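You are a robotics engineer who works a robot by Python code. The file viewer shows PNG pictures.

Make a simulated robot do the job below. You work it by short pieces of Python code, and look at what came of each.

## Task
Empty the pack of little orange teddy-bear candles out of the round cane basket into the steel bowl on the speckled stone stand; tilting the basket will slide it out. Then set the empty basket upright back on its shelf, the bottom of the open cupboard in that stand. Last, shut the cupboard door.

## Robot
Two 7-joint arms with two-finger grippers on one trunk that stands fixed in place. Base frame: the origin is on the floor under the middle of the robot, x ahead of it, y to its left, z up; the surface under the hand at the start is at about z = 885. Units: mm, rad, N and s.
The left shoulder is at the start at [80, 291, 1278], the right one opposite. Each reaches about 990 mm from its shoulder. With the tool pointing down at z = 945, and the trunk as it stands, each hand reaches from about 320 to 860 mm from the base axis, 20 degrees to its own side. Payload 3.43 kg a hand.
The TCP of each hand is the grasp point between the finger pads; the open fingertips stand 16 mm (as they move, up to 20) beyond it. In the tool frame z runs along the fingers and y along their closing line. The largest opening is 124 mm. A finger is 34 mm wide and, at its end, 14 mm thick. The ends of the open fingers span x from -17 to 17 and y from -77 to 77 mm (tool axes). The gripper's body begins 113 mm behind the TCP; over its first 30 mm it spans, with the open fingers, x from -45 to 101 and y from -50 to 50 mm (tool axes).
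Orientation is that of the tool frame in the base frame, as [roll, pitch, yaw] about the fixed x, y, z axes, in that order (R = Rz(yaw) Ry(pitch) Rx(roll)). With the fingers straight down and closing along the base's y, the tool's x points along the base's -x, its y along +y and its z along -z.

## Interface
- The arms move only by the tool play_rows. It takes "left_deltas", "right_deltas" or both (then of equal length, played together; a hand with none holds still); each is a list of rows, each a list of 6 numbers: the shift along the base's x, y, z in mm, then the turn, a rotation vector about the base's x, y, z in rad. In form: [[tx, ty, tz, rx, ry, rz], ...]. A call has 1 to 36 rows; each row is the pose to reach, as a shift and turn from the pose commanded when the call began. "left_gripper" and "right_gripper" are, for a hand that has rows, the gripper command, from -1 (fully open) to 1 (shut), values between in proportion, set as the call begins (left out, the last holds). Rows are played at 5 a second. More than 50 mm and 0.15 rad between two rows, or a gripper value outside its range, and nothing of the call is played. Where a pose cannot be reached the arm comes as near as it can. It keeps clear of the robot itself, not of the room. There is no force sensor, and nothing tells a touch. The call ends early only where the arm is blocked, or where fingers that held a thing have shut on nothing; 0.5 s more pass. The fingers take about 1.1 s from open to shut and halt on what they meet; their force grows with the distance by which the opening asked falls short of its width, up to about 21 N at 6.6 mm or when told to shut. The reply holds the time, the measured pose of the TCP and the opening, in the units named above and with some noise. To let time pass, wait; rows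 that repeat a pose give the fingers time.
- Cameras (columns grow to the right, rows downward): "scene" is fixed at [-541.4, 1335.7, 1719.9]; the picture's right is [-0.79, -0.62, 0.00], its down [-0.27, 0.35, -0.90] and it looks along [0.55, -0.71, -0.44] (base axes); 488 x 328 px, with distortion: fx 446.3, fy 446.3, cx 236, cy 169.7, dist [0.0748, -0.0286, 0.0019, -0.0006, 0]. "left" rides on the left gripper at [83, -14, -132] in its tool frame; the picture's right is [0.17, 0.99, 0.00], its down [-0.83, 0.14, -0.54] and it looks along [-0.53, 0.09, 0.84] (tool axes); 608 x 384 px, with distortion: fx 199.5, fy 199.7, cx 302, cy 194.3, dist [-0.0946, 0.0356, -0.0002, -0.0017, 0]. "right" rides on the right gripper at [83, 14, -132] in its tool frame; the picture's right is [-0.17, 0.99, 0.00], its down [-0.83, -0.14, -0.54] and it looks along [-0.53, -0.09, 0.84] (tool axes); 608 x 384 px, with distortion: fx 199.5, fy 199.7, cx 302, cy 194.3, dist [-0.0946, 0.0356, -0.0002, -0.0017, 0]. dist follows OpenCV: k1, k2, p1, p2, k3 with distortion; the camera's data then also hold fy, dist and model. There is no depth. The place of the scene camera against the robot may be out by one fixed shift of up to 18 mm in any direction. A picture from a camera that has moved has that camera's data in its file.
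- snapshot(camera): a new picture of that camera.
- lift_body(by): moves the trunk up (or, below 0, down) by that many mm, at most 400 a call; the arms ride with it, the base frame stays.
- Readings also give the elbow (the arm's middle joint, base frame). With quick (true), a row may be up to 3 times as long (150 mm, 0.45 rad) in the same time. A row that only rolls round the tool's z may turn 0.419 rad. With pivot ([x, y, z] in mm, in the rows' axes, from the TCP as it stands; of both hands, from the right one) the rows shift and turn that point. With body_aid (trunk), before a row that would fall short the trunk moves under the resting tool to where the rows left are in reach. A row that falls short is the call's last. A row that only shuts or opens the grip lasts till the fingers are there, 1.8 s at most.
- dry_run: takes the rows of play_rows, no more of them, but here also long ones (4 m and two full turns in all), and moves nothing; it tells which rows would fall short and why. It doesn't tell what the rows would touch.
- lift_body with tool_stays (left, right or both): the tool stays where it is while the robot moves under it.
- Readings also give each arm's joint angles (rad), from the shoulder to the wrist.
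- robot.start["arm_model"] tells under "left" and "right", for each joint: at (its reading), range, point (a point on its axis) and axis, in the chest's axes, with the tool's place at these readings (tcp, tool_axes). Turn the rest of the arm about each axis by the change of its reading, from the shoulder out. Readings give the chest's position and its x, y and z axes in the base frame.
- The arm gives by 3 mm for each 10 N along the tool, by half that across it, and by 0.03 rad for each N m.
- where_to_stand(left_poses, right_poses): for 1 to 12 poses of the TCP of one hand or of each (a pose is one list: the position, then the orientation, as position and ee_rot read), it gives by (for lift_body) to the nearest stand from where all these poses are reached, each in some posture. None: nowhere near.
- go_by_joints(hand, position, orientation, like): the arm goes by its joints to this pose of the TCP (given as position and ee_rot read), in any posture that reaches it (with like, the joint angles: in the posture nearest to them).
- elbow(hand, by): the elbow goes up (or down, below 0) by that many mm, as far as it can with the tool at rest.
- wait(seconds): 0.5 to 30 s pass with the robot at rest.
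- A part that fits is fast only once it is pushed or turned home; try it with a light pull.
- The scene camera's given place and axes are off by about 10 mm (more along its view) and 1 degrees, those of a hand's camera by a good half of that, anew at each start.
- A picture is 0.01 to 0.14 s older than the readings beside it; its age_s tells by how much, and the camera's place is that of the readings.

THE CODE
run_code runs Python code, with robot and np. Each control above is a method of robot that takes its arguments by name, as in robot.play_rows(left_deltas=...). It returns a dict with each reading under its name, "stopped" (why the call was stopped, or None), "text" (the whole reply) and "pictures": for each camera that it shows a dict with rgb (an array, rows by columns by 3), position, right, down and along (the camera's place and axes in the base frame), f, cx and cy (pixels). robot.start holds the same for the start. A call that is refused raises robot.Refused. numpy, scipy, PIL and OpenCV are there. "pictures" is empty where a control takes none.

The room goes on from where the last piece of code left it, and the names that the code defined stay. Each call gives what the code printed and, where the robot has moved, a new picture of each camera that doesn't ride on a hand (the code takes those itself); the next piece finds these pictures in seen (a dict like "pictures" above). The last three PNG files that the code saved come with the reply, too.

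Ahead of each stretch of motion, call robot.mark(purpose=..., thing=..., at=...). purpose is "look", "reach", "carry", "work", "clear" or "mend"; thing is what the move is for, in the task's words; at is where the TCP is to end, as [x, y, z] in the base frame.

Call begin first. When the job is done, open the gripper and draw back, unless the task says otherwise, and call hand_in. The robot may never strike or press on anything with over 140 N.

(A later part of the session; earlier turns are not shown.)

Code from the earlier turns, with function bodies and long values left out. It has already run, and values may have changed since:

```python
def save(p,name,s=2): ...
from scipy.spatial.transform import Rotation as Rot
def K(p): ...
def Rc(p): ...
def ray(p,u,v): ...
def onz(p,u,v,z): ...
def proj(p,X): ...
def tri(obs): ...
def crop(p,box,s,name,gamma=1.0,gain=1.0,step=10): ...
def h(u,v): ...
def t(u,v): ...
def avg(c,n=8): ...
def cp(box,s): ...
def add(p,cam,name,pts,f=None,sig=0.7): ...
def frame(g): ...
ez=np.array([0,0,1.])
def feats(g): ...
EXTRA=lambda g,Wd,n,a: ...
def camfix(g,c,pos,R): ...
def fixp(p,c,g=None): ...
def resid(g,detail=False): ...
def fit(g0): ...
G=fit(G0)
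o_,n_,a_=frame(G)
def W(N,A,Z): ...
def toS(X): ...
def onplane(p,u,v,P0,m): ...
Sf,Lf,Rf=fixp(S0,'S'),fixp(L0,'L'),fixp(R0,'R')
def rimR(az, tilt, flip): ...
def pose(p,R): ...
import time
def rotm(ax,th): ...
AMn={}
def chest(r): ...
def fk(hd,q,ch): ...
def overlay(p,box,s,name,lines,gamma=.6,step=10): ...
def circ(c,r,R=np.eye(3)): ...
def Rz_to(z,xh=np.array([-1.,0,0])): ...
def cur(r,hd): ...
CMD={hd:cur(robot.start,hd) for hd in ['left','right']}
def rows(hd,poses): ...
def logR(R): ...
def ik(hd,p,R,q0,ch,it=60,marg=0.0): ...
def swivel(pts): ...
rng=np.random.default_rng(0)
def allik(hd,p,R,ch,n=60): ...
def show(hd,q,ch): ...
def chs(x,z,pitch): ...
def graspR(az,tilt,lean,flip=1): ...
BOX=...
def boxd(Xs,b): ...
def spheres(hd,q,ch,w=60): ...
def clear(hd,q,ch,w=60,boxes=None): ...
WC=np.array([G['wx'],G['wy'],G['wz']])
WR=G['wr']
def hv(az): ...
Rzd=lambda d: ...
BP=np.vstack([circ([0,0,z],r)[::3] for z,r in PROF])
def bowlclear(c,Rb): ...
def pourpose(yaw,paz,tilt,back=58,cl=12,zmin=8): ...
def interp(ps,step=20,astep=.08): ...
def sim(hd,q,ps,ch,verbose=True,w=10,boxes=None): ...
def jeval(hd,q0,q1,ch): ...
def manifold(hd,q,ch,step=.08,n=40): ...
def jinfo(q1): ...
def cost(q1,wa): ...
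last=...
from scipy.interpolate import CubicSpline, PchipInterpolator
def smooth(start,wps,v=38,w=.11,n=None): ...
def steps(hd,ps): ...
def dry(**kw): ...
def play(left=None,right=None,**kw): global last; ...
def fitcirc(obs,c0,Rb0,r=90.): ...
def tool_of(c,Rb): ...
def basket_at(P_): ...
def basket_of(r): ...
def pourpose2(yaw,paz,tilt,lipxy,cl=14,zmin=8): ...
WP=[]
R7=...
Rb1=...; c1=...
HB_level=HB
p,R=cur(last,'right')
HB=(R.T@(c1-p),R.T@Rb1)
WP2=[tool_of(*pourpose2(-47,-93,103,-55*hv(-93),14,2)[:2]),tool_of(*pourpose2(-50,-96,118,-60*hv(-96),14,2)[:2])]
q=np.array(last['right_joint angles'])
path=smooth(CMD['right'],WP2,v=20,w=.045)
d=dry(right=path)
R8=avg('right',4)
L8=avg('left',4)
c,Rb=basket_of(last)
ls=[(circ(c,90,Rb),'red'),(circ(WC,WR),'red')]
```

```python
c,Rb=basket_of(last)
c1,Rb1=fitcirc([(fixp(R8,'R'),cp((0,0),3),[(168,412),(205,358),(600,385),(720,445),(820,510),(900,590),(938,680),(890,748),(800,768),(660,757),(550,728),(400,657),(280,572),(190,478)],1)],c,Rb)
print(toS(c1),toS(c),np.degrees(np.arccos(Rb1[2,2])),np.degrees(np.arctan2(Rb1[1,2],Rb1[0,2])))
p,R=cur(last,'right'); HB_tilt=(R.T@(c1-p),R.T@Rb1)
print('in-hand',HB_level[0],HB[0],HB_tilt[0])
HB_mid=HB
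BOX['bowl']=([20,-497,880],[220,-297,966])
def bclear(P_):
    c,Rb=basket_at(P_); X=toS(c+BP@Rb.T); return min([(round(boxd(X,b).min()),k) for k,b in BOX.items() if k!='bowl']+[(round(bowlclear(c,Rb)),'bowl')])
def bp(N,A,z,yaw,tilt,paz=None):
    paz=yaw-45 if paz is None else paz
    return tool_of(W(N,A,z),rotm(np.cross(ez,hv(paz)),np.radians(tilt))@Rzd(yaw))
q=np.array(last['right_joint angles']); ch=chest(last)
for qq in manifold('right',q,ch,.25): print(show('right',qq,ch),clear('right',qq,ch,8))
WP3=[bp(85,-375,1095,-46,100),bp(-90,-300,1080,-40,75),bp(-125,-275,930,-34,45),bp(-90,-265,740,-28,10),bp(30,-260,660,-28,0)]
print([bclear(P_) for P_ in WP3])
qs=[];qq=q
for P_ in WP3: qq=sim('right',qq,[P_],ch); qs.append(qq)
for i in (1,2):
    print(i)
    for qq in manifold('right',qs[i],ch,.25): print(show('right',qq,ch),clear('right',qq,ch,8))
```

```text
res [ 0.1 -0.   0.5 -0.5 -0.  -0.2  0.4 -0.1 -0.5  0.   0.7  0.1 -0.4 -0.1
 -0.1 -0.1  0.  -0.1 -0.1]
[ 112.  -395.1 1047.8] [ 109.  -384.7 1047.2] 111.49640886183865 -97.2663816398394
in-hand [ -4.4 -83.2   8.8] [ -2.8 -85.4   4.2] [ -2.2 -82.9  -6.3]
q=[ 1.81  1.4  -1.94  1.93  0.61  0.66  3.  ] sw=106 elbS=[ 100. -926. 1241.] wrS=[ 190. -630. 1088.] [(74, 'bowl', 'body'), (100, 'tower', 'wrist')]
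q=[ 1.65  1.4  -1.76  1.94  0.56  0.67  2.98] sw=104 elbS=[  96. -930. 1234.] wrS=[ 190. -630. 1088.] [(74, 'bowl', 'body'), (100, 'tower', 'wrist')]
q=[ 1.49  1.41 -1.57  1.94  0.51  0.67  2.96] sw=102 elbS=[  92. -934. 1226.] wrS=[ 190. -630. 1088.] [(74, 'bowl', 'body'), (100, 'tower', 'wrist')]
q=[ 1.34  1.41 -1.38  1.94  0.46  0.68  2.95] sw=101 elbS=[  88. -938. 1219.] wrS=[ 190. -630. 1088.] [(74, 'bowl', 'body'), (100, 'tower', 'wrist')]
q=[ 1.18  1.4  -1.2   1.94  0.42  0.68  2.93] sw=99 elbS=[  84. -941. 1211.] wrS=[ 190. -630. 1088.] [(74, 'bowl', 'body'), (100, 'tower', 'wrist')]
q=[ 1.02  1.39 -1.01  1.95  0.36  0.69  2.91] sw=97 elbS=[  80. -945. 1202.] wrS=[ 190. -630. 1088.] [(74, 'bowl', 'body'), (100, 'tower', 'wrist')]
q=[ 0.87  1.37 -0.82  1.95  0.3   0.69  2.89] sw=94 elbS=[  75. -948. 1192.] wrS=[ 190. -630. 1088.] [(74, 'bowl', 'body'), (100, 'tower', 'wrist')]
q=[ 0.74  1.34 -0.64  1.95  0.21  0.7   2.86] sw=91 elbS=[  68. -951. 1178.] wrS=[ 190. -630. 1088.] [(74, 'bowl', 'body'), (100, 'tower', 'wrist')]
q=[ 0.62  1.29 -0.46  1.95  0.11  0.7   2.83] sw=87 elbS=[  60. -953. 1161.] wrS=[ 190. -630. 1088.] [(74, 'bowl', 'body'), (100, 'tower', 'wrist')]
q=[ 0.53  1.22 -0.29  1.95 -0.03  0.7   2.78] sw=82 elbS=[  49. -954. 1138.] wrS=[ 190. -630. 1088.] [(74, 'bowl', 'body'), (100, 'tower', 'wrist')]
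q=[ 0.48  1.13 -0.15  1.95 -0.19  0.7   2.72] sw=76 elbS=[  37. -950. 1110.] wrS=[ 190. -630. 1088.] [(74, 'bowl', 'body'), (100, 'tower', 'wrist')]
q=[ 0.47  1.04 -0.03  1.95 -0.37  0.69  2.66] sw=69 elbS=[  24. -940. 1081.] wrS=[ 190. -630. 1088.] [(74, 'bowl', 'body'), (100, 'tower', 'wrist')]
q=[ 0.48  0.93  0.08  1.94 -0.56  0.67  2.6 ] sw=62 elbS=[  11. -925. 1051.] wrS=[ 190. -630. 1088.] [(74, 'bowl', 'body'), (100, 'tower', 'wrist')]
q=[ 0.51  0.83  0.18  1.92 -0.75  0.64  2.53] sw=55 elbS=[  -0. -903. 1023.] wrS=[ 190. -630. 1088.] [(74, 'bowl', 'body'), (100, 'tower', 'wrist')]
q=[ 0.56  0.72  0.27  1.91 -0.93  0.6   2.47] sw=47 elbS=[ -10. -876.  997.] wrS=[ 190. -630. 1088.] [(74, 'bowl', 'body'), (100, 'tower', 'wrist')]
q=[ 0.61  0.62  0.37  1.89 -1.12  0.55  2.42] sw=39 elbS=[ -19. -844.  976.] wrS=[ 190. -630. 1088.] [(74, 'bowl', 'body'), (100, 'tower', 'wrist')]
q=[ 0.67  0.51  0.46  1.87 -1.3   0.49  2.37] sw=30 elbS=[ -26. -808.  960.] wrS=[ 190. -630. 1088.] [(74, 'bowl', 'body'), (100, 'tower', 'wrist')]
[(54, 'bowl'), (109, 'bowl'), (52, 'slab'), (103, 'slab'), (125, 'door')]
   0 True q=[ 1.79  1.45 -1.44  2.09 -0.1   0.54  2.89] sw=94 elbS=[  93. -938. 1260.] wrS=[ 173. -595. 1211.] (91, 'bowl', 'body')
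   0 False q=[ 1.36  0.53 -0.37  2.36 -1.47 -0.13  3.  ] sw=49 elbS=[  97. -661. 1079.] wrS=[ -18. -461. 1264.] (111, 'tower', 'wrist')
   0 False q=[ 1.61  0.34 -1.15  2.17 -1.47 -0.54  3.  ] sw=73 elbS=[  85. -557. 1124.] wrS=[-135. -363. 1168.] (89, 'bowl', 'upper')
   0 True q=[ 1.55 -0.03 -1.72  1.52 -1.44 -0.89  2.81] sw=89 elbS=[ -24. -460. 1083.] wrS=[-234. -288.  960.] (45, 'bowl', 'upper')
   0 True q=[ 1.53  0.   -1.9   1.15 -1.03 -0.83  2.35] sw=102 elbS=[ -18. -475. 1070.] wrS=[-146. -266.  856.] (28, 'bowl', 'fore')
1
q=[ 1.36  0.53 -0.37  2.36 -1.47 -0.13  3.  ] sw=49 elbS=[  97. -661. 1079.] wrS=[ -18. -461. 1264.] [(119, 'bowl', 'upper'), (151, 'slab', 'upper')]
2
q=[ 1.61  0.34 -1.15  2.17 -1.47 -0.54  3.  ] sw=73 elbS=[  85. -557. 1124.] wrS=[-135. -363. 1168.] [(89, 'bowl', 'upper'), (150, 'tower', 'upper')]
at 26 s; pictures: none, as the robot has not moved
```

```python
q_up=qs[0]
def desc(P_):
    c,Rb=basket_at(P_); g=(P_[0]-c); return f"c={toS(c).round()} tilt={np.degrees(np.arccos(Rb[2,2])):.0f} paz={np.degrees(np.arctan2(Rb[1,2],Rb[0,2])):.0f} tcp={P_[0].round()} {bclear(P_)}"
for yaw in (0,-20):
    Pe=bp(0,-230,680,yaw,0); qe,ok=ik('right',*Pe,[0.6,-0.05,-0.4,1.3,0.05,-0.9,-0.3],ch); print('END',yaw,ok)
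    M=manifold('right',qe,ch,.3)
    for qq in M: print('    ',show('right',qq,ch),clear('right',qq,ch,8))
    qe=min(M,key=lambda q:abs(swivel(fk('right',q,ch)[2])))
    ps=[]
    for s in np.linspace(0,1,9)[1:]:
        qq=q_up+(qe-q_up)*s; P_=fk('right',qq,ch)[:2]; ps.append(P_); print(desc(P_),clear('right',qq,ch,8)[0])
    sim('right',q_up,ps,ch)
```

```text
(33, 'slab', 'fore'), (59, 'bowl', 'fore')]
     q=[ 0.82  0.21 -1.04  1.54 -0.02 -1.25  0.24] sw=32 elbS=[ -93. -666.  921.] wrS=[-153. -318.  876.] [(49, 'slab', 'fore'), (77, 'bowl', 'fore')]
     q=[ 0.76  0.17 -0.99  1.54  0.15 -1.25  0.01] sw=25 elbS=[-116. -670.  912.] wrS=[-153. -318.  876.] [(64, 'slab', 'body'), (97, 'bowl', 'fore')]
     q=[ 0.71  0.12 -0.93  1.53  0.33 -1.23 -0.22] sw=19 elbS=[-142. -670.  905.] wrS=[-153. -318.  876.] [(64, 'slab', 'body'), (107, 'bowl', 'body')]
     q=[ 0.66  0.06 -0.86  1.52  0.48 -1.21 -0.45] sw=11 elbS=[-171. -666.  900.] wrS=[-153. -318.  876.] [(64, 'slab', 'body'), (107, 'bowl', 'body')]
     q=[ 0.61 -0.02 -0.78  1.5   0.62 -1.16 -0.68] sw=3 elbS=[-204. -658.  898.] wrS=[-153. -318.  876.] [(64, 'slab', 'body'), (107, 'bowl', 'body')]
     q=[ 0.56 -0.12 -0.68  1.49  0.72 -1.1  -0.9 ] sw=-7 elbS=[-240. -646.  900.] wrS=[-153. -318.  876.] [(64, 'slab', 'body'), (107, 'bowl', 'body')]
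     q=[ 0.51 -0.23 -0.55  1.48  0.79 -1.02 -1.12] sw=-18 elbS=[-279. -630.  907.] wrS=[-153. -318.  876.] [(64, 'slab', 'body'), (107, 'bowl', 'body')]
     q=[ 0.47 -0.35 -0.4   1.48  0.81 -0.94 -1.32] sw=-30 elbS=[-316. -609.  920.] wrS=[-153. -318.  876.] [(64, 'slab', 'body'), (107, 'bowl', 'body')]
c=[ 134. -286. 1084.] tilt=94 paz=-93 tcp=[ 610. -215. 1160.] (31, 'bowl') (98, 'tower', 'wrist')
c=[ 172. -219. 1076.] tilt=89 paz=-100 tcp=[ 666. -179. 1132.] (61, 'bowl') (76, 'bowl', 'body')
c=[ 199. -179. 1057.] tilt=83 paz=-112 tcp=[ 711. -151. 1092.] (31, 'tower') (20, 'bowl', 'body')
c=[ 212. -165. 1018.] tilt=75 paz=-127 tcp=[ 739. -134. 1033.] (13, 'tower') (-14, 'bowl', 'body')
c=[ 204. -170.  956.] tilt=62 paz=-141 tcp=[ 744. -123.  952.] (-15, 'slab') (-47, 'bowl', 'fore')
c=[ 170. -184.  874.] tilt=44 paz=-152 tcp=[ 714. -110.  852.] (-23, 'slab') (-39, 'slab', 'body')
c=[ 105. -204.  778.] tilt=23 paz=-161 tcp=[643. -87. 747.] (21, 'slab') (-30, 'slab', 'body')
c=[  -0. -230.  680.] tilt=0 paz=-94 tcp=[529. -45. 657.] (95, 'door') (64, 'slab', 'body')
   0 True q=[ 1.74  1.27 -1.48  2.02  0.03  0.33  2.46] sw=93 elbS=[ 122. -881. 1233.] wrS=[ 164. -532. 1174.] (96, 'tower', 'wrist')
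   1 True q=[ 1.67  1.1  -1.52  1.95  0.2   0.11  2.05] sw=91 elbS=[ 137. -823. 1200.] wrS=[ 143. -475. 1131.] (76, 'bowl', 'body')
   2 True q=[ 1.6   0.93 -1.56  1.87  0.37 -0.12  1.65] sw=88 elbS=[ 138. -768. 1161.] wrS=[ 110. -425. 1084.] (20, 'bowl', 'body')
   3 True q=[ 1.53  0.77 -1.61  1.79  0.52 -0.37  1.3 ] sw=85 elbS=[ 126. -718. 1123.] wrS=[  69. -386. 1037.] (-19, 'bowl', 'body')
   4 True q=[ 1.47  0.63 -1.67  1.71  0.62 -0.64  1.  ] sw=82 elbS=[ 106. -675. 1089.] wrS=[  20. -355.  992.] (-43, 'bowl', 'fore')
   5 True q=[ 1.44  0.51 -1.73  1.64  0.55 -0.92  0.86] sw=80 elbS=[  83. -641. 1065.] wrS=[ -33. -335.  949.] (-57, 'slab', 'body')
   6 True q=[ 1.31  0.42 -1.6   1.6   0.11 -1.12  0.9 ] sw=72 elbS=[  48. -630. 1025.] wrS=[ -91. -322.  910.] (-50, 'slab', 'body')
   7 True q=[ 1.03  0.27 -1.23  1.52 -0.49 -1.2   0.87] sw=50 elbS=[ -33. -636.  956.] wrS=[-153. -318.  876.] (-20, 'bowl', 'fore')
END -20 True
     q=[ 1.83 -0.29 -2.5   1.27 -0.86 -0.43  2.78] sw=141 elbS=[ -70. -389. 1167.] wrS=[-173. -260.  876.] [(74, 'slab', 'body'), (114, 'bowl', 'fore')]
     q=[ 1.76 -0.19 -2.32  1.25 -0.95 -0.55  2.63] sw=129 elbS=[ -48. -410. 1142.] wrS=[-173. -260.  876.] [(74, 'slab', 'body'), (92, 'bowl', 'fore')]
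     q=[ 1.67 -0.11 -2.13  1.23 -1.01 -0.67  2.48] sw=116 elbS=[ -33. -433. 1115.] wrS=[-173. -260.  876.] [(70, 'bowl', 'fore'), (74, 'slab', 'body')]
     q=[ 1.58 -0.04 -1.95  1.22 -1.05 -0.81  2.33] sw=104 elbS=[ -25. -457. 1086.] wrS=[-173. -260.  876.] [(48, 'bowl', 'upper'), (74, 'slab', 'body')]
     q=[ 1.48  0.01 -1.77  1.22 -1.05 -0.94  2.17] sw=92 elbS=[ -23. -481. 1058.] wrS=[-173. -260.  876.] [(22, 'bowl', 'upper'), (74, 'slab', 'body')]
     q=[ 1.38  0.05 -1.6   1.22 -1.03 -1.06  1.99] sw=80 elbS=[ -26. -505. 1032.] wrS=[-173. -260.  876.] [(1, 'bowl', 'upper'), (67, 'slab', 'fore')]
     q=[ 1.29  0.08 -1.45  1.24 -0.96 -1.17  1.8 ] sw=70 elbS=[ -34. -528. 1007.] wrS=[-173. -260.  876.] [(-5, 'bowl', 'upper'), (51, 'slab', 'upper')]
     q=[ 1.2   0.09 -1.33  1.27 -0.84 -1.25  1.59] sw=60 elbS=[ -43. -549.  987.] wrS=[-173. -260.  876.] [(5, 'bowl', 'upper'), (35, 'slab', 'upper')]
     q=[ 1.13  0.11 -1.25  1.3  -0.68 -1.31  1.37] sw=53 elbS=[ -54. -567.  971.] wrS=[-173. -260.  876.] [(21, 'bowl', 'fore'), (28, 'slab', 'upper')]
     q=[ 1.07  0.11 -1.2   1.33 -0.5  -1.35  1.16] sw=47 elbS=[ -64. -581.  958.] wrS=[-173. -260.  876.] [(28, 'slab', 'upper'), (34, 'bowl', 'fore')]
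     q=[ 1.02  0.11 -1.18  1.35 -0.3  -1.37  0.94] sw=42 elbS=[ -75. -592.  948.] wrS=[-173. -260.  876.] [(33, 'slab', 'upper'), (48, 'bowl', 'fore')]
     q=[ 0.97  0.1  -1.16  1.36 -0.1  -1.38  0.73] sw=37 elbS=[ -87. -600.  940.] wrS=[-173. -260.  876.] [(41, 'slab', 'upper'), (62, 'bowl', 'fore')]
     q=[ 0.94  0.09 -1.15  1.36  0.11 -1.38  0.52] sw=33 elbS=[-100. -604.  934.] wrS=[-173. -260.  876.] [(49, 'slab', 'upper'), (75, 'bowl', 'fore')]
     q=[ 0.9   0.06 -1.13  1.35  0.32 -1.37  0.31] sw=29 elbS=[-115. -605.  928.] wrS=[-173. -260.  876.] [(60, 'slab', 'upper'), (90, 'bowl', 'fore')]
     q=[ 0.87  0.03 -1.11  1.33  0.52 -1.34  0.09] sw=24 elbS=[-133. -603.  924.] wrS=[-173. -260.  876.] [(73, 'slab', 'upper'), (106, 'bowl', 'fore')]
     q=[ 0.83 -0.02 -1.06  1.3   0.7  -1.31 -0.13] sw=17 elbS=[-154. -599.  920.] wrS=[-173. -260.  876.] [(74, 'slab', 'body'), (122, 'bowl', 'upper')]
     q=[ 0.79 -0.09 -0.99  1.27  0.85 -1.25 -0.35] sw=10 elbS=[-181. -592.  918.] wrS=[-173. -260.  876.] [(74, 'slab', 'body'), (123, 'bowl', 'body')]
     q=[ 0.74 -0.17 -0.88  1.24  0.97 -1.16 -0.56] sw=0 elbS=[-211. -584.  918.] wrS=[-173. -260.  876.] [(74, 'slab', 'body'), (123, 'bowl', 'body')]
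     q=[ 0.69 -0.26 -0.74  1.22  1.03 -1.04 -0.75] sw=-11 elbS=[-245. -574.  922.] wrS=[-173. -260.  876.] [(74, 'slab', 'body'), (123, 'bowl', 'body')]
     q=[ 0.65 -0.36 -0.58  1.22  1.06 -0.92 -0.93] sw=-23 elbS=[-279. -561.  931.] wrS=[-173. -260.  876.] [(74, 'slab', 'body'), (123, 'bowl', 'body')]
c=[ 148. -276. 1097.] tilt=96 paz=-94 tcp=[ 626. -219. 1172.] (47, 'bowl') (89, 'tower', 'wrist')
c=[ 199. -203. 1099.] tilt=93 paz=-103 tcp=[ 696. -188. 1156.] (37, 'tower') (90, 'bowl', 'body')
c=[ 239. -163. 1083.] tilt=89 paz=-117 tcp=[ 753. -166. 1121.] (-11, 'tower') (39, 'bowl', 'body')
c=[ 258. -153. 1040.] tilt=82 paz=-134 tcp=[ 789. -155. 1062.] (-35, 'tower') (-4, 'bowl', 'fore')
c=[ 250. -163.  968.] tilt=69 paz=-149 tcp=[ 796. -145.  973.] (-24, 'tower') (-53, 'bowl', 'fore')
c=[ 207. -182.  876.] tilt=50 paz=-161 tcp=[ 762. -128.  863.] (-23, 'slab') (-38, 'slab', 'body')
c=[ 125. -205.  775.] tilt=26 paz=-170 tcp=[680. -91. 748.] (20, 'slab') (-37, 'slab', 'body')
c=[  -0. -230.  680.] tilt=0 paz=-139 tcp=[551. -28. 657.] (95, 'door') (74, 'slab', 'body')
   0 True q=[ 1.74  1.25 -1.47  1.99  0.07  0.33  2.48] sw=92 elbS=[ 125. -874. 1231.] wrS=[ 173. -525. 1177.] (89, 'tower', 'wrist')
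   1 True q=[ 1.67  1.06 -1.5   1.88  0.27  0.11  2.08] sw=89 elbS=[ 140. -809. 1195.] wrS=[ 158. -460. 1135.] (90, 'bowl', 'body')
   2 True q=[ 1.6   0.87 -1.53  1.77  0.46 -0.13  1.7 ] sw=85 elbS=[ 137. -747. 1154.] wrS=[ 129. -403. 1088.] (39, 'bowl', 'body')
   3 True q=[ 1.52  0.69 -1.57  1.65  0.64 -0.38  1.35] sw=81 elbS=[ 120. -689. 1112.] wrS=[  89. -354. 1039.] (-4, 'bowl', 'fore')
   4 True q=[ 1.46  0.52 -1.62  1.54  0.75 -0.68  1.06] sw=78 elbS=[  91. -640. 1077.] wrS=[  37. -316.  991.] (-55, 'bowl', 'fore')
   5 True q=[ 1.41  0.39 -1.67  1.45  0.7  -1.    0.91] sw=74 elbS=[  58. -603. 1048.] wrS=[ -24. -288.  945.] (-59, 'bowl', 'fore')
   6 True q=[ 1.25  0.27 -1.5   1.41  0.34 -1.23  0.86] sw=62 elbS=[   8. -594. 1001.] wrS=[ -95. -270.  906.] (-56, 'slab', 'body')
   7 True q=[ 0.97  0.1  -1.16  1.36 -0.04 -1.38  0.68] sw=36 elbS=[ -90. -601.  939.] wrS=[-173. -260.  876.] (-26, 'slab', 'body')
at 26 s; pictures: none, as the robot has not moved
```

```python
from scipy.spatial.transform import RotationSpline
BL=np.array([b[0] for b in BOX.values()],float);BH=np.array([b[1] for b in BOX.values()],float)
def alld(X):
    Xs=toS(X)[:,None,:]; d=np.maximum(BL-Xs,Xs-BH); return (np.linalg.norm(np.maximum(d,0),axis=2)+np.minimum(d.max(2),0)).min(1)
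BPs=np.vstack([circ([0,0,0],91)[::15],circ([0,0,-45],78)[::20],circ([0,0,-70],53)[::30]])
HS=np.array([(0,-25,-135),(0,25,-135),(75,0,-135),(0,0,-60),(0,0,0)],float); HR=np.array([45,45,35,40,20.])
s4=np.linspace(0,1,4)[:,None]; AR=np.r_[[80]*4,[70,65,60,55],52,45,HR]
def selfd(X,ch):
    Y=(X-ch[0])@ch[1]; d=np.maximum(np.array([-150,-215,-450])-Y,Y-np.array([130,215,110])); db=np.linalg.norm(np.maximum(d,0),axis=1)
    return np.minimum(db,np.linalg.norm(Y-[40,0,200],axis=1)-120)
def fastsim(hd,q,ps,ch,held=True):
    m=AMn[hd]; out=[]
    for p,R in ps:
        for k in range(2):
            pp,RR,pts,axs=fk(hd,q,ch); e=np.r_[(p-pp)/300,logR(R@RR.T)]
            v=pp-pts; J=np.vstack([(axs[:,[1,2,0]]*v[:,[2,0,1]]-axs[:,[2,0,1]]*v[:,[1,2,0]]).T/300,axs.T])
            q=q+J.T@np.linalg.solve(J@J.T+1e-3*np.eye(6),e)
        X=np.vstack([pts[2]+(pts[3]-pts[2])*s4,pts[3]+(pts[4]-pts[3])*s4,pts[5:7],p+HS@R.T]); r=AR
        if held:
            c,Rb=basket_at((p,R)); X=np.vstack([X,c+BPs@Rb.T]); r=np.r_[AR,np.zeros(len(BPs))]
        out.append(((alld(X)-r).min(),(selfd(X[5:],ch)-r[5:]).min(),min((q-m['rng'][:,0]).min(),(m['rng'][:,1]-q).min()),swivel(pts),*q))
    return np.array(out)
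def spl(ps,n,ease=False,v=38,w=.11):
    seg=[max(np.linalg.norm(b[0]-a[0])/v,np.linalg.norm(logR(b[1]@a[1].T))/w,1e-3) for a,b in zip(ps[:-1],ps[1:])]; T=np.r_[0,np.cumsum(seg)]
    sp=CubicSpline(T,np.array([p for p,R in ps]),bc_type='natural'); Q=Rot.from_matrix(np.array([R for p,R in ps])).as_quat()
    for i in range(1,len(Q)):
        if Q[i]@Q[i-1]<0: Q[i]*=-1
    sq=CubicSpline(T,Q,bc_type='natural'); k=np.arange(n)+.5; vel=np.minimum(1,np.minimum(k,n-k)/2.5) if ease else np.ones(n); s=np.cumsum(vel)/vel.sum()*T[-1]
    return list(zip(sp(s),Rot.from_quat(sq(s)).as_matrix())),T[-1]
P_up=WP3[0]
base=[bp(-90,-270,1060,-10,75,-100),bp(-130,-230,880,0,35,-120)]
def mkw(x):
    w=[(b[0]+x[6*i:6*i+3]*100,Rot.from_rotvec(x[6*i+3:6*i+6]*.5).as_matrix()@b[1]) for i,b in enumerate(base)]
    return w+[bp(10,-230,680+20*x[13],-12+8*np.tanh(x[12]),0)]
def cst(x,v=False):
    ps,T=spl([P_up]+mkw(x),24); o=fastsim('right',q_up,ps,ch)
    Ln=sum(np.linalg.norm(b[0]-a[0])+250*np.linalg.norm(logR(b[1]@a[1].T)) for a,b in zip([P_up]+ps[:-1],ps))
    c=Ln+4*np.maximum(0,55-o[:,0]).sum()+2*np.maximum(0,60-o[:,1]).sum()+1000*np.maximum(0,.12-o[:,2]).sum()+6*max(0,o[-1,3]-5)+50*x[13]**2+100*(np.diff(o[:,4:],axis=0)**2).sum()
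    if v:
        print(Ln,T,c)
        for P_,r in list(zip(ps,o))[1::2]: print(desc(P_),np.array2string(r,precision=2))
    return c
def cem(f,x,sig,T,pop=40):
    t0=time.time(); C=np.diag(np.ones(len(x))*sig**2); best=(f(x),x)
    while time.time()-t0<T:
        X=rng.multivariate_normal(x,C,pop); cs=np.array([f(a) for a in X]); i=np.argsort(cs)[:pop//4]
        if cs[i[0]]<best[0]: best=(cs[i[0]],X[i[0]])
        D=X[i]-x; C=.7*C+.3*D.T@D/len(i); x=X[i].mean(0)
    return best
bst=cem(cst,np.zeros(14),.4,50); cst(bst[1],True)
```

```text
1352.41377045276 21.525214270225696 1651.8773392396145
c=[  44. -313. 1108.] tilt=103 paz=-91 tcp=[ 551. -186. 1193.] (65, 'bowl') [ 55.03 212.91   0.16  91.53   1.77   1.32  -1.44   2.17  -0.01   0.33
   2.85]
c=[   3. -265. 1105.] tilt=103 paz=-91 tcp=[ 548. -122. 1188.] (110, 'bowl') [ 74.69 206.9    0.27  89.36   1.74   1.19  -1.46   2.24   0.04   0.11
   2.71]
c=[ -38. -238. 1076.] tilt=98 paz=-93 tcp=[ 530.  -66. 1156.] (112, 'slab') [ 97.08 197.04   0.2   87.44   1.69   1.06  -1.51   2.32   0.07  -0.14
   2.5 ]
c=[ -75. -229. 1031.] tilt=90 paz=-95 tcp=[ 504.  -21. 1105.] (81, 'slab') [ 83.72 167.41   0.14  84.15   1.61   0.92  -1.57   2.38   0.11  -0.42
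   2.22]
c=[-107. -232.  975.] tilt=79 paz=-99 tcp=[ 475.   15. 1040.] (57, 'slab') [ 56.92 146.04   0.12  76.83   1.46   0.76  -1.62   2.39   0.22  -0.71
   1.85]
c=[-130. -242.  918.] tilt=68 paz=-103 tcp=[450.  39. 969.] (52, 'slab') [ 55.12 131.25   0.17  63.34   1.25   0.59  -1.65   2.34   0.47  -0.92
   1.33]
c=[-142. -252.  863.] tilt=56 paz=-108 tcp=[435.  51. 900.] (58, 'slab') [ 59.62 111.49   0.29  49.18   1.07   0.43  -1.68   2.23   0.82  -1.02
   0.79]
c=[-138. -258.  816.] tilt=45 paz=-112 tcp=[435.  51. 838.] (58, 'slab') [ 57.29 116.58   0.43  44.72   1.02   0.33  -1.71   2.08   0.99  -1.1
   0.53]
c=[-117. -258.  777.] tilt=34 paz=-116 tcp=[452.  39. 786.] (60, 'slab') [ 55.06 146.72   0.57  45.26   1.02   0.3   -1.68   1.94   0.87  -1.21
   0.54]
c=[ -82. -252.  744.] tilt=23 paz=-118 tcp=[480.  19. 741.] (74, 'slab') [ 64.44 158.2    0.67  39.49   0.95   0.27  -1.47   1.81   0.56  -1.29
   0.57]
c=[ -38. -243.  716.] tilt=12 paz=-119 tcp=[517.  -7. 702.] (105, 'slab') [ 64.41 165.41   0.6   32.79   0.89   0.19  -1.25   1.63   0.33  -1.34
   0.49]
c=[  10. -230.  688.] tilt=nan paz=66 tcp=[557. -35. 665.] (95, 'door') [ 54.99 189.71   0.49  30.32   0.92   0.09  -1.11   1.38   0.19  -1.38
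   0.4 ]
at 26 s; pictures: none, as the robot has not moved
```

```python
WPR=[P_up]+mkw(bst[1])
f=cp((200,20),6)
print('rack low corner',toS(tri([(Lf,*f(1040,355)),(Rf,*h(1137,178))])[0]),'scene front edge',toS(onplane(Sf,*t(525,802),W(-430,0,0),n_)))
print('bread',[toS(tri([(Lf,*f(1110,890)),(Sf,*t(300,725))])[0])])
print('handle',toS(tri([(Lf,*f(1140,295)),(Sf,175.5,250)])[0]),[toS(onplane(Sf,*uv,W(-470,0,0),n_)) for uv in [(183,233),(175.5,250),(184,267)]])
ql=np.array(last['left_joint angles']); Rd=CMD['left'][1]
HN,HA=19.,-24.
def doorpt(ang,rad,off,z):
    a=np.radians(ang); dd=-a_*np.cos(a)-n_*np.sin(a); do=-n_*np.cos(a)+a_*np.sin(a); return W(HN,HA,z)+rad*dd+off*do,dd,do
def pushpose(ang,rad,off,z,tilt,yaw):
    p,dd,do=doorpt(ang,rad,off,z); return p,rotm(np.cross(ez,do),np.radians(tilt))@Rzd(yaw)@Rd
NB={k:v for k,v in BOX.items() if k!='door'}
for yaw in (0,30):
    print('yaw',yaw)
    WPL=[(np.array([470,330,1100.]),Rzd(yaw*.4)@Rd),(np.array([370,500,930.]),Rzd(yaw*.85)@Rd),(np.array([335,565,820.]),Rzd(yaw)@Rd)]
    q2=sim('left',ql,WPL,ch,w=60)
    qq=q2
    for s in np.linspace(0,1,11)[1:]:
        chh=chs(81+104*s,1279-409*s,.5+.35*s); qq,ok=ik('left',WPL[-1][0]-409*s*ez,WPL[-1][1],qq,chh)
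    print('  low',ok,show('left',qq,chh),clear('left',qq,chh,10))
    sim('left',q2,[pushpose(88,400,65,800,15,yaw)]+[pushpose(a,400,35,795,15+(88-a)/88*20,yaw+(-60-yaw)*(88-a)/88) for a in (88,75,60,45,30,15,0)],ch,boxes=NB)
```

```text
rack low corner [-349.4    5.2  816.4] scene front edge [-430.    22.4  594.9]
bread [array([-328.6,  312.2,  676.5])]
handle [-473.9   12.8  707.6] [array([-470. ,  -16.2,  777.7]), array([-470. ,   14.3,  705.1]), array([-470. ,  -13.2,  623.4])]
yaw 0
   0 True q=[ 2.83  0.82 -2.11  2.14 -1.34  0.44  2.81] sw=-120 elbS=[-668.   28. 1461.] wrS=[-388.   -9. 1345.] (-12, 'rack', 'body')
   1 True q=[ 2.74  1.42 -2.4   2.24 -1.38 -0.03  2.34] sw=-112 elbS=[-849.   11. 1308.] wrS=[-579.   42. 1175.] (87, 'door', 'finger')
   2 True q=[ 2.57  1.56 -2.55  2.04 -1.13 -0.2   2.  ] sw=-120 elbS=[-886.  -16. 1265.] wrS=[-650.   63. 1065.] (71, 'door', 'finger')
  low True q=[ 2.7   1.91 -2.28  2.22 -1.26 -0.34  1.86] sw=-114 elbS=[-891.  -40.  822.] wrS=[-650.   63.  656.] [(71, 'door', 'sh'), (137, 'racklow', 'body')]
   0 True q=[ 2.2   0.76 -2.35  1.67 -0.84  0.29  2.46] sw=-134 elbS=[-602.   73. 1292.] wrS=[-385.   90. 1037.] (72, 'rack', 'body')
   1 True q=[ 2.18  0.76 -2.33  1.75 -0.83  0.22  2.52] sw=-132 elbS=[-601.   73. 1288.] wrS=[-384.   60. 1032.] (71, 'rack', 'body')
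   2 True q=[ 2.14  0.78 -2.31  1.98 -0.74  0.05  2.52] sw=-128 elbS=[-608.   74. 1277.] wrS=[-396.  -21. 1028.] (72, 'rack', 'body')
   3 True q=[ 2.05  0.68 -2.26  2.15 -0.62 -0.19  2.5 ] sw=-122 elbS=[-570.   68. 1252.] wrS=[-390. -116. 1023.] (98, 'rack', 'wrist')
   4 True q=[ 1.96  0.46 -2.2   2.2  -0.56 -0.45  2.49] sw=-115 elbS=[-491.   42. 1219.] wrS=[-361. -209. 1017.] (115, 'rack', 'fore')
   5 True q=[ 1.91  0.17 -2.15  2.1  -0.58 -0.64  2.48] sw=-109 elbS=[-399.  -18. 1199.] wrS=[-312. -295. 1011.] (70, 'rack', 'upper')
   6 True q=[ 1.91 -0.11 -2.12  1.87 -0.67 -0.71  2.44] sw=-110 elbS=[-324.  -99. 1200.] wrS=[-242. -368. 1004.] (40, 'rack', 'upper')
   7 True q=[ 1.92 -0.37 -2.13  1.52 -0.74 -0.65  2.3 ] sw=-116 elbS=[-278. -188. 1209.] wrS=[-157. -424.  996.] (16, 'slab', 'finger')
yaw 30
   0 True q=[ 2.71  0.86 -1.94  2.13 -1.47  0.41  3.  ] sw=-114 elbS=[-667.   42. 1432.] wrS=[-388.   -8. 1345.] (-12, 'rack', 'body')
   1 False q=[ 2.53  1.45 -2.16  2.23 -1.43 -0.04  2.78] sw=-110 elbS=[-851.   10. 1295.] wrS=[-579.   42. 1175.] (87, 'rack', 'body')
   2 True q=[ 2.34  1.56 -2.32  2.03 -1.13 -0.21  2.52] sw=-120 elbS=[-886.  -16. 1264.] wrS=[-650.   63. 1065.] (71, 'door', 'finger')
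  low True q=[ 2.47  1.86 -2.14  2.22 -1.15 -0.32  2.4 ] sw=-120 elbS=[-886.  -27.  849.] wrS=[-650.   63.  656.] [(71, 'door', 'sh'), (131, 'racklow', 'body')]
   0 True q=[ 2.12  0.8  -2.2   1.65 -0.95  0.24  2.93] sw=-128 elbS=[-616.   75. 1271.] wrS=[-385.   90. 1037.] (65, 'rack', 'body')
   1 True q=[ 2.1   0.8  -2.18  1.74 -0.94  0.18  3.  ] sw=-127 elbS=[-616.   75. 1266.] wrS=[-384.   60. 1032.] (64, 'rack', 'body')
   2 True q=[ 2.06  0.82 -2.17  1.98 -0.84  0.03  2.93] sw=-123 elbS=[-623.   74. 1256.] wrS=[-396.  -21. 1028.] (65, 'rack', 'body')
   3 True q=[ 1.98  0.72 -2.15  2.15 -0.71 -0.2   2.84] sw=-117 elbS=[-586.   69. 1232.] wrS=[-390. -116. 1023.] (97, 'rack', 'body')
   4 True q=[ 1.89  0.5  -2.11  2.19 -0.64 -0.46  2.73] sw=-110 elbS=[-506.   44. 1200.] wrS=[-361. -209. 1017.] (115, 'rack', 'fore')
   5 True q=[ 1.86  0.21 -2.08  2.1  -0.65 -0.65  2.63] sw=-105 elbS=[-411.  -13. 1181.] wrS=[-312. -295. 1011.] (82, 'rack', 'upper')
   6 True q=[ 1.87 -0.09 -2.08  1.87 -0.7  -0.72  2.5 ] sw=-107 elbS=[-331.  -94. 1187.] wrS=[-242. -368. 1004.] (44, 'rack', 'upper')
   7 True q=[ 1.91 -0.37 -2.12  1.52 -0.75 -0.66  2.29] sw=-115 elbS=[-280. -186. 1204.] wrS=[-157. -424.  996.] (16, 'slab', 'finger')
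at 26 s; pictures: none, as the robot has not moved
```

```python
dense,_T=spl(WPR,24)
PA,TA=spl([CMD['right'],bp(92,-378,1082,-47,106),dense[1],dense[3],dense[5],dense[7]],20,True)
WPL=[(W(-330,-64,1195),Rzd(0)@Rd),(W(-520,-8,1015),Rzd(6)@Rd),(W(-622,56,850),Rzd(12)@Rd)]
PL,TL=spl([CMD['left']]+WPL,20,True)
print(steps('right',PA),steps('left',PL))
q=np.array(last['right_joint angles'])
o=fastsim('right',q,PA,ch); print(np.array2string(o[1::3],precision=2))
for HB in (HB_tilt,HB_level,HB_mid): print([round(bowlclear(*basket_at(P_))) for P_ in PA])
o2=fastsim('left',ql,PL,ch,False); print(np.array2string(o2[1::3],precision=2)); print([round(toS(p)[1]) for p,R in PL])
print(dry(right=PA,left=PL)); print(dry(right=PA+dense[8:]))
```

```text
(20, np.float64(22.7), np.float64(0.068)) (20, np.float64(35.4), np.float64(0.018))
[[  8.19 281.81   0.06 101.38   1.54   1.43  -1.55   1.97   0.41   0.66
    2.94]
 [ 32.52 252.36   0.1   96.34   1.71   1.45  -1.48   2.05   0.07   0.59
    2.91]
 [ 51.51 220.55   0.13  92.5    1.77   1.37  -1.44   2.14  -0.02   0.41
    2.87]
 [ 64.32 207.03   0.23  90.09   1.75   1.24  -1.45   2.22   0.02   0.19
    2.77]
 [ 89.22 207.17   0.23  88.2    1.71   1.11  -1.49   2.29   0.06  -0.04
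    2.59]
 [100.22 182.17   0.16  86.03   1.66   1.    -1.54   2.35   0.08  -0.28
    2.37]
 [ 83.72 168.97   0.14  83.84   1.61   0.92  -1.57   2.38   0.11  -0.42
    2.22]]
[34, 37, 43, 48, 53, 54, 54, 53, 58, 68, 80, 93, 103, 112, 119, 124, 128, 132, 134, 135]
[28, 32, 38, 43, 46, 47, 49, 58, 71, 87, 103, 117, 129, 138, 146, 151, 156, 160, 163, 164]
[29, 33, 38, 43, 46, 47, 47, 52, 64, 79, 94, 108, 120, 129, 137, 142, 147, 151, 153, 154]
[[  -2.84  179.14    0.03 -135.33    2.92    0.33   -2.02    1.61   -1.44
     0.79    2.71]
 [  49.6   139.55    0.04 -123.87    2.93    0.6    -1.96    2.01   -1.4
     0.68    2.9 ]
 [ 113.14  125.84    0.04 -116.74    2.91    0.84   -2.      2.28   -1.39
     0.55    2.96]
 [ 171.55  160.37    0.04 -112.27    2.86    1.08   -2.12    2.4    -1.42
     0.36    2.9 ]
 [ 133.55  206.99    0.03 -110.85    2.76    1.3    -2.26    2.38   -1.44
     0.11    2.72]
 [  90.84  283.16    0.12 -113.39    2.63    1.47   -2.37    2.23   -1.34
    -0.1     2.48]
 [ 104.2   328.76    0.12 -117.74    2.54    1.51   -2.44    2.1    -1.21
    -0.18    2.33]]
[-54, -57, -61, -63, -64, -63, -59, -53, -46, -37, -28, -18, -7, 4, 15, 25, 36, 47, 54, 56]
every row is in reach
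every row is in reach
at 26 s; pictures: scene
```

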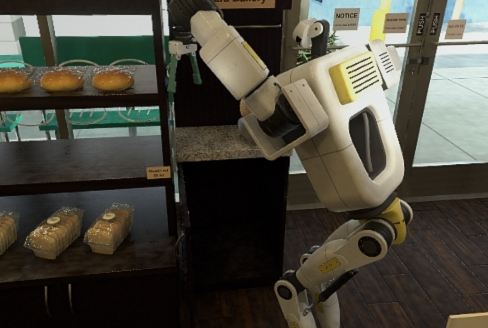

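```python
HB=HB_mid
WPL=[(W(-330,-64,1195),Rd),(W(-520,-8,1015),Rzd(2)@Rd),(W(-622,56,850),Rzd(10)@Rd)]
PL,TL=spl([CMD['left']]+WPL,20,True)
d=dry(right=PA,left=PL); print(d)
if d=='every row is in reach':
    robot.mark(purpose='carry',thing='empty basket',at=[float(v) for v in bp(170,-220,171,-15,0)[0]])
    play(right=PA,left=PL,left_gripper=1.0)
    R9=avg('right',4); S9=avg('scene',4); L9=avg('left',4)
    c,Rb=basket_of(last)
    ls=[(circ(c,90,Rb),'red')]
    overlay(fixp(R9,'R'),(0,0,608,384),2,'a.png',ls,.5,step=20)
    overlay(fixp(S9,'S'),(100,0,460,328),3,'b.png',ls,step=20)
    crop(L9,(0,0,608,384),2,'c.png',.55,step=20)
```

```text
every row is in reach
left err [-2.2 -1.4  0.2] 0.006 q=[ 2.45  1.51 -2.34  2.1  -1.22 -0.18  2.29] sw=-117 elbS=[-872.   -4. 1273.] wrS=[-622.   56. 1095.]
right err [ 0.5 -0.9  0.5] 0.003 q=[ 1.6   0.93 -1.56  2.38  0.1  -0.42  2.22] sw=84 elbS=[ 138. -767. 1162.] wrS=[ -57. -470. 1139.]
None
clock: 30.1
left_position: [347.5, 539.2, 850.2]
left_ee_rot: [3.139, -0.002, -2.971]
left_width: 0.0
left_joint angles: [2.447, 1.515, -2.339, 2.103, -1.222, -0.178, 2.292]
left_elbow: [126.2, 673.6, 1272.7]
right_position: [504.5, -21.5, 1105.3]
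right_ee_rot: [1.729, 0.477, 2.68]
right_width: 6.8
right_joint angles: [1.602, 0.925, -1.557, 2.379, 0.098, -0.424, 2.224]
right_elbow: [311.6, -577.6, 1160.1]
left joints allow a turn about the tool's z of: [5.236, -0.698]
right joints allow a turn about the tool's z of: [0.698, -5.236]
trunk travel left (down, up): [-434.0, 157.0]
chest position: [62.8, 0.2, 1287.3]
chest axes: [[0.877, 0.0001, -0.4804], [-0.0001, 1.0, 0.0], [0.4804, 0.0, 0.877]]
at 30 s; pictures: scene, a.png, b.png, c.png
```

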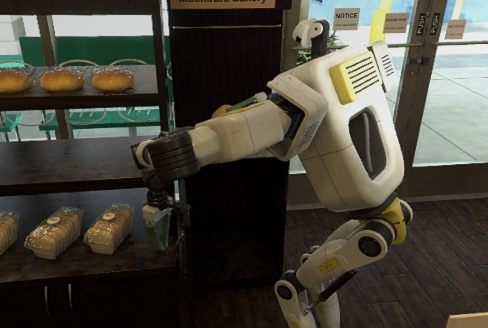

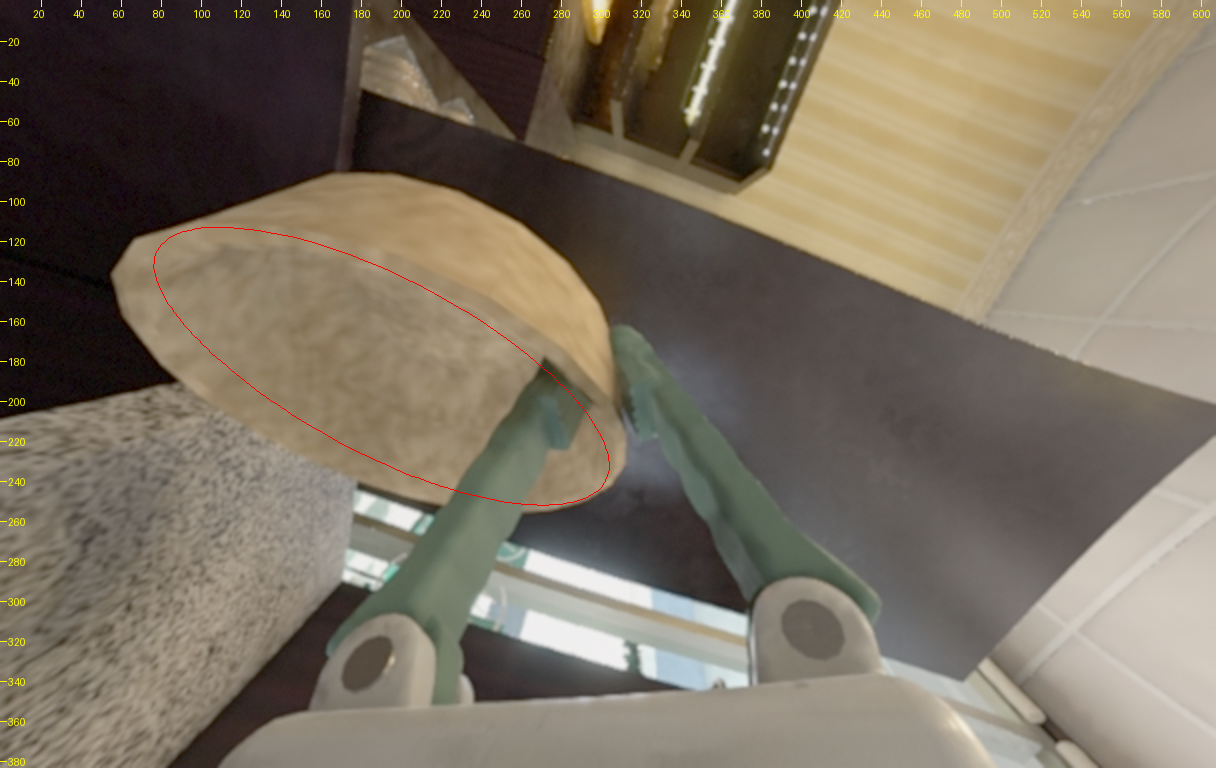

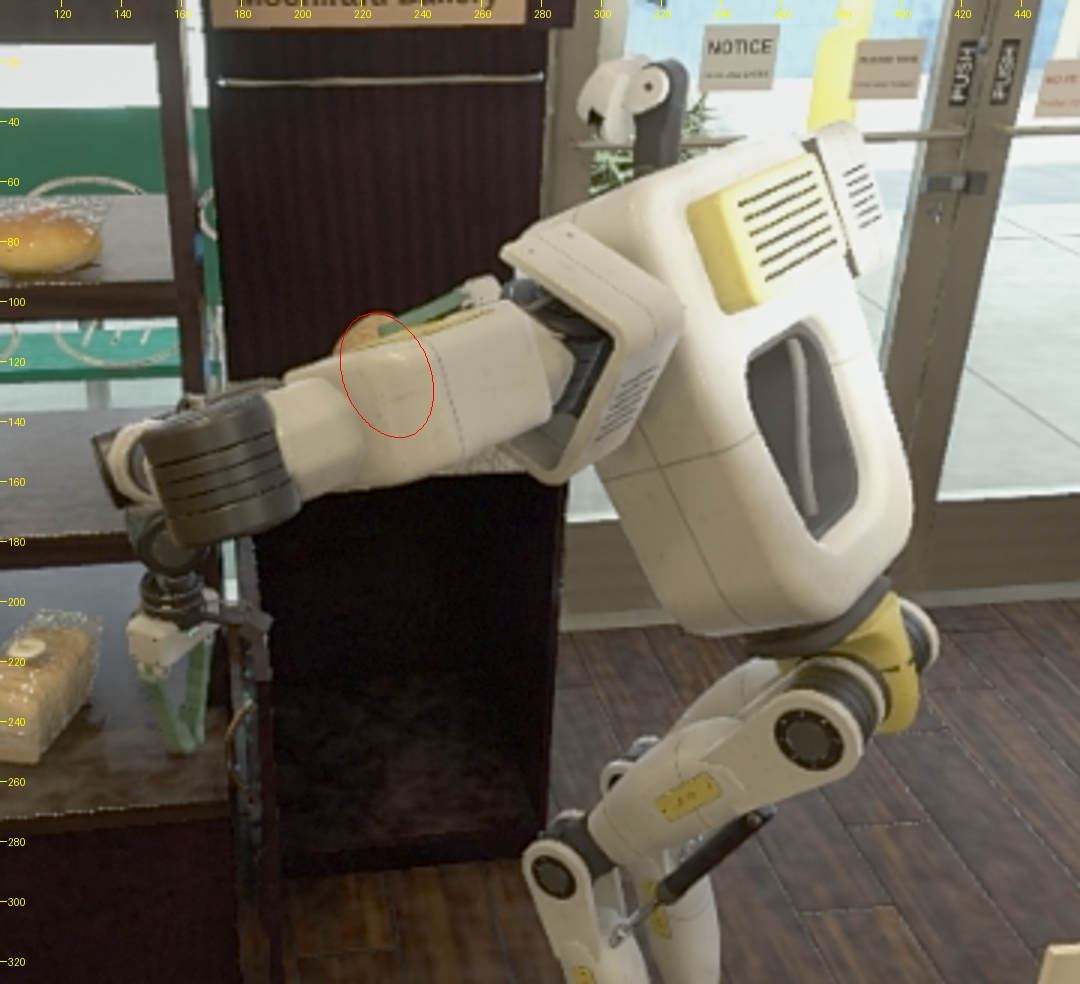

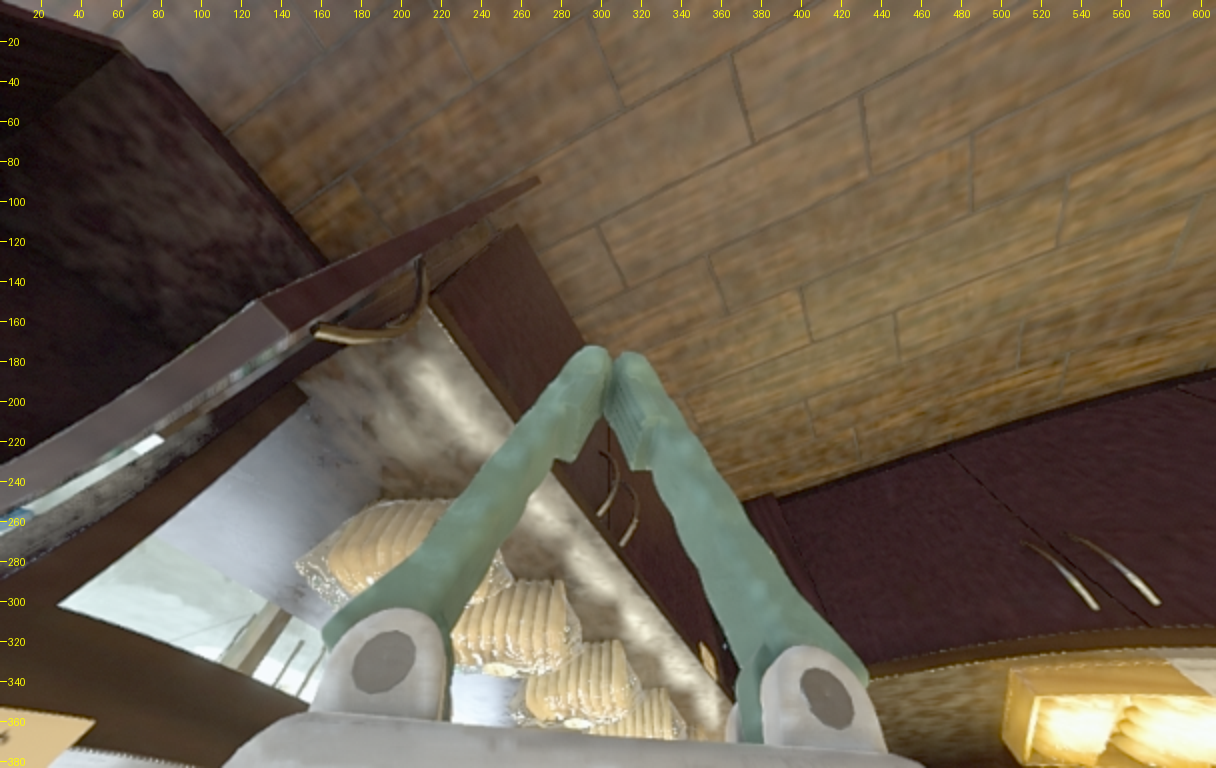

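```python
def model_lines(g):
    o,n,a=frame(g); Wd=lambda N,A,Z:o+N*n+A*a+Z*ez; F=feats(g)
    def pl(*P_): return np.vstack([np.linspace(x,y,25) for x,y in zip(P_[:-1],P_[1:])])
    nf,al,ar,zs,nb,zt=g['nf'],g['al'],g['ar'],g['zs'],g['nb'],g['zt']
    return [(pl(Wd(nf,-al,zs),Wd(nf,-ar,zs),Wd(nb,-ar,zs),Wd(nb,-al,zs),Wd(nf,-al,zs)),'red'),(pl(Wd(nf,-g['aro'],zs),Wd(nf,-g['aro'],835)),'red'),
      (pl(Wd(g['D'],0,zt),Wd(0,0,zt),Wd(0,-g['W'],zt),Wd(g['D'],-g['W'],zt),Wd(g['D'],0,zt)),'lime'),
      (pl(F['door_top_in'][1],F['door_ti'][1],F['door_bi'][1],F['door_bot_in'][1],F['door_top_in'][1]),'cyan')]
overlay(fixp(L9,'L'),(0,0,300,280),4,'a.png',model_lines(G),.5)
crop(L9,(0,0,300,280),4,'b.png',.5)
overlay(fixp(R9,'R'),(0,0,300,384),3,'c.png',model_lines(G),.4)
```

```text
at 30 s; pictures: a.png, b.png, c.png
```

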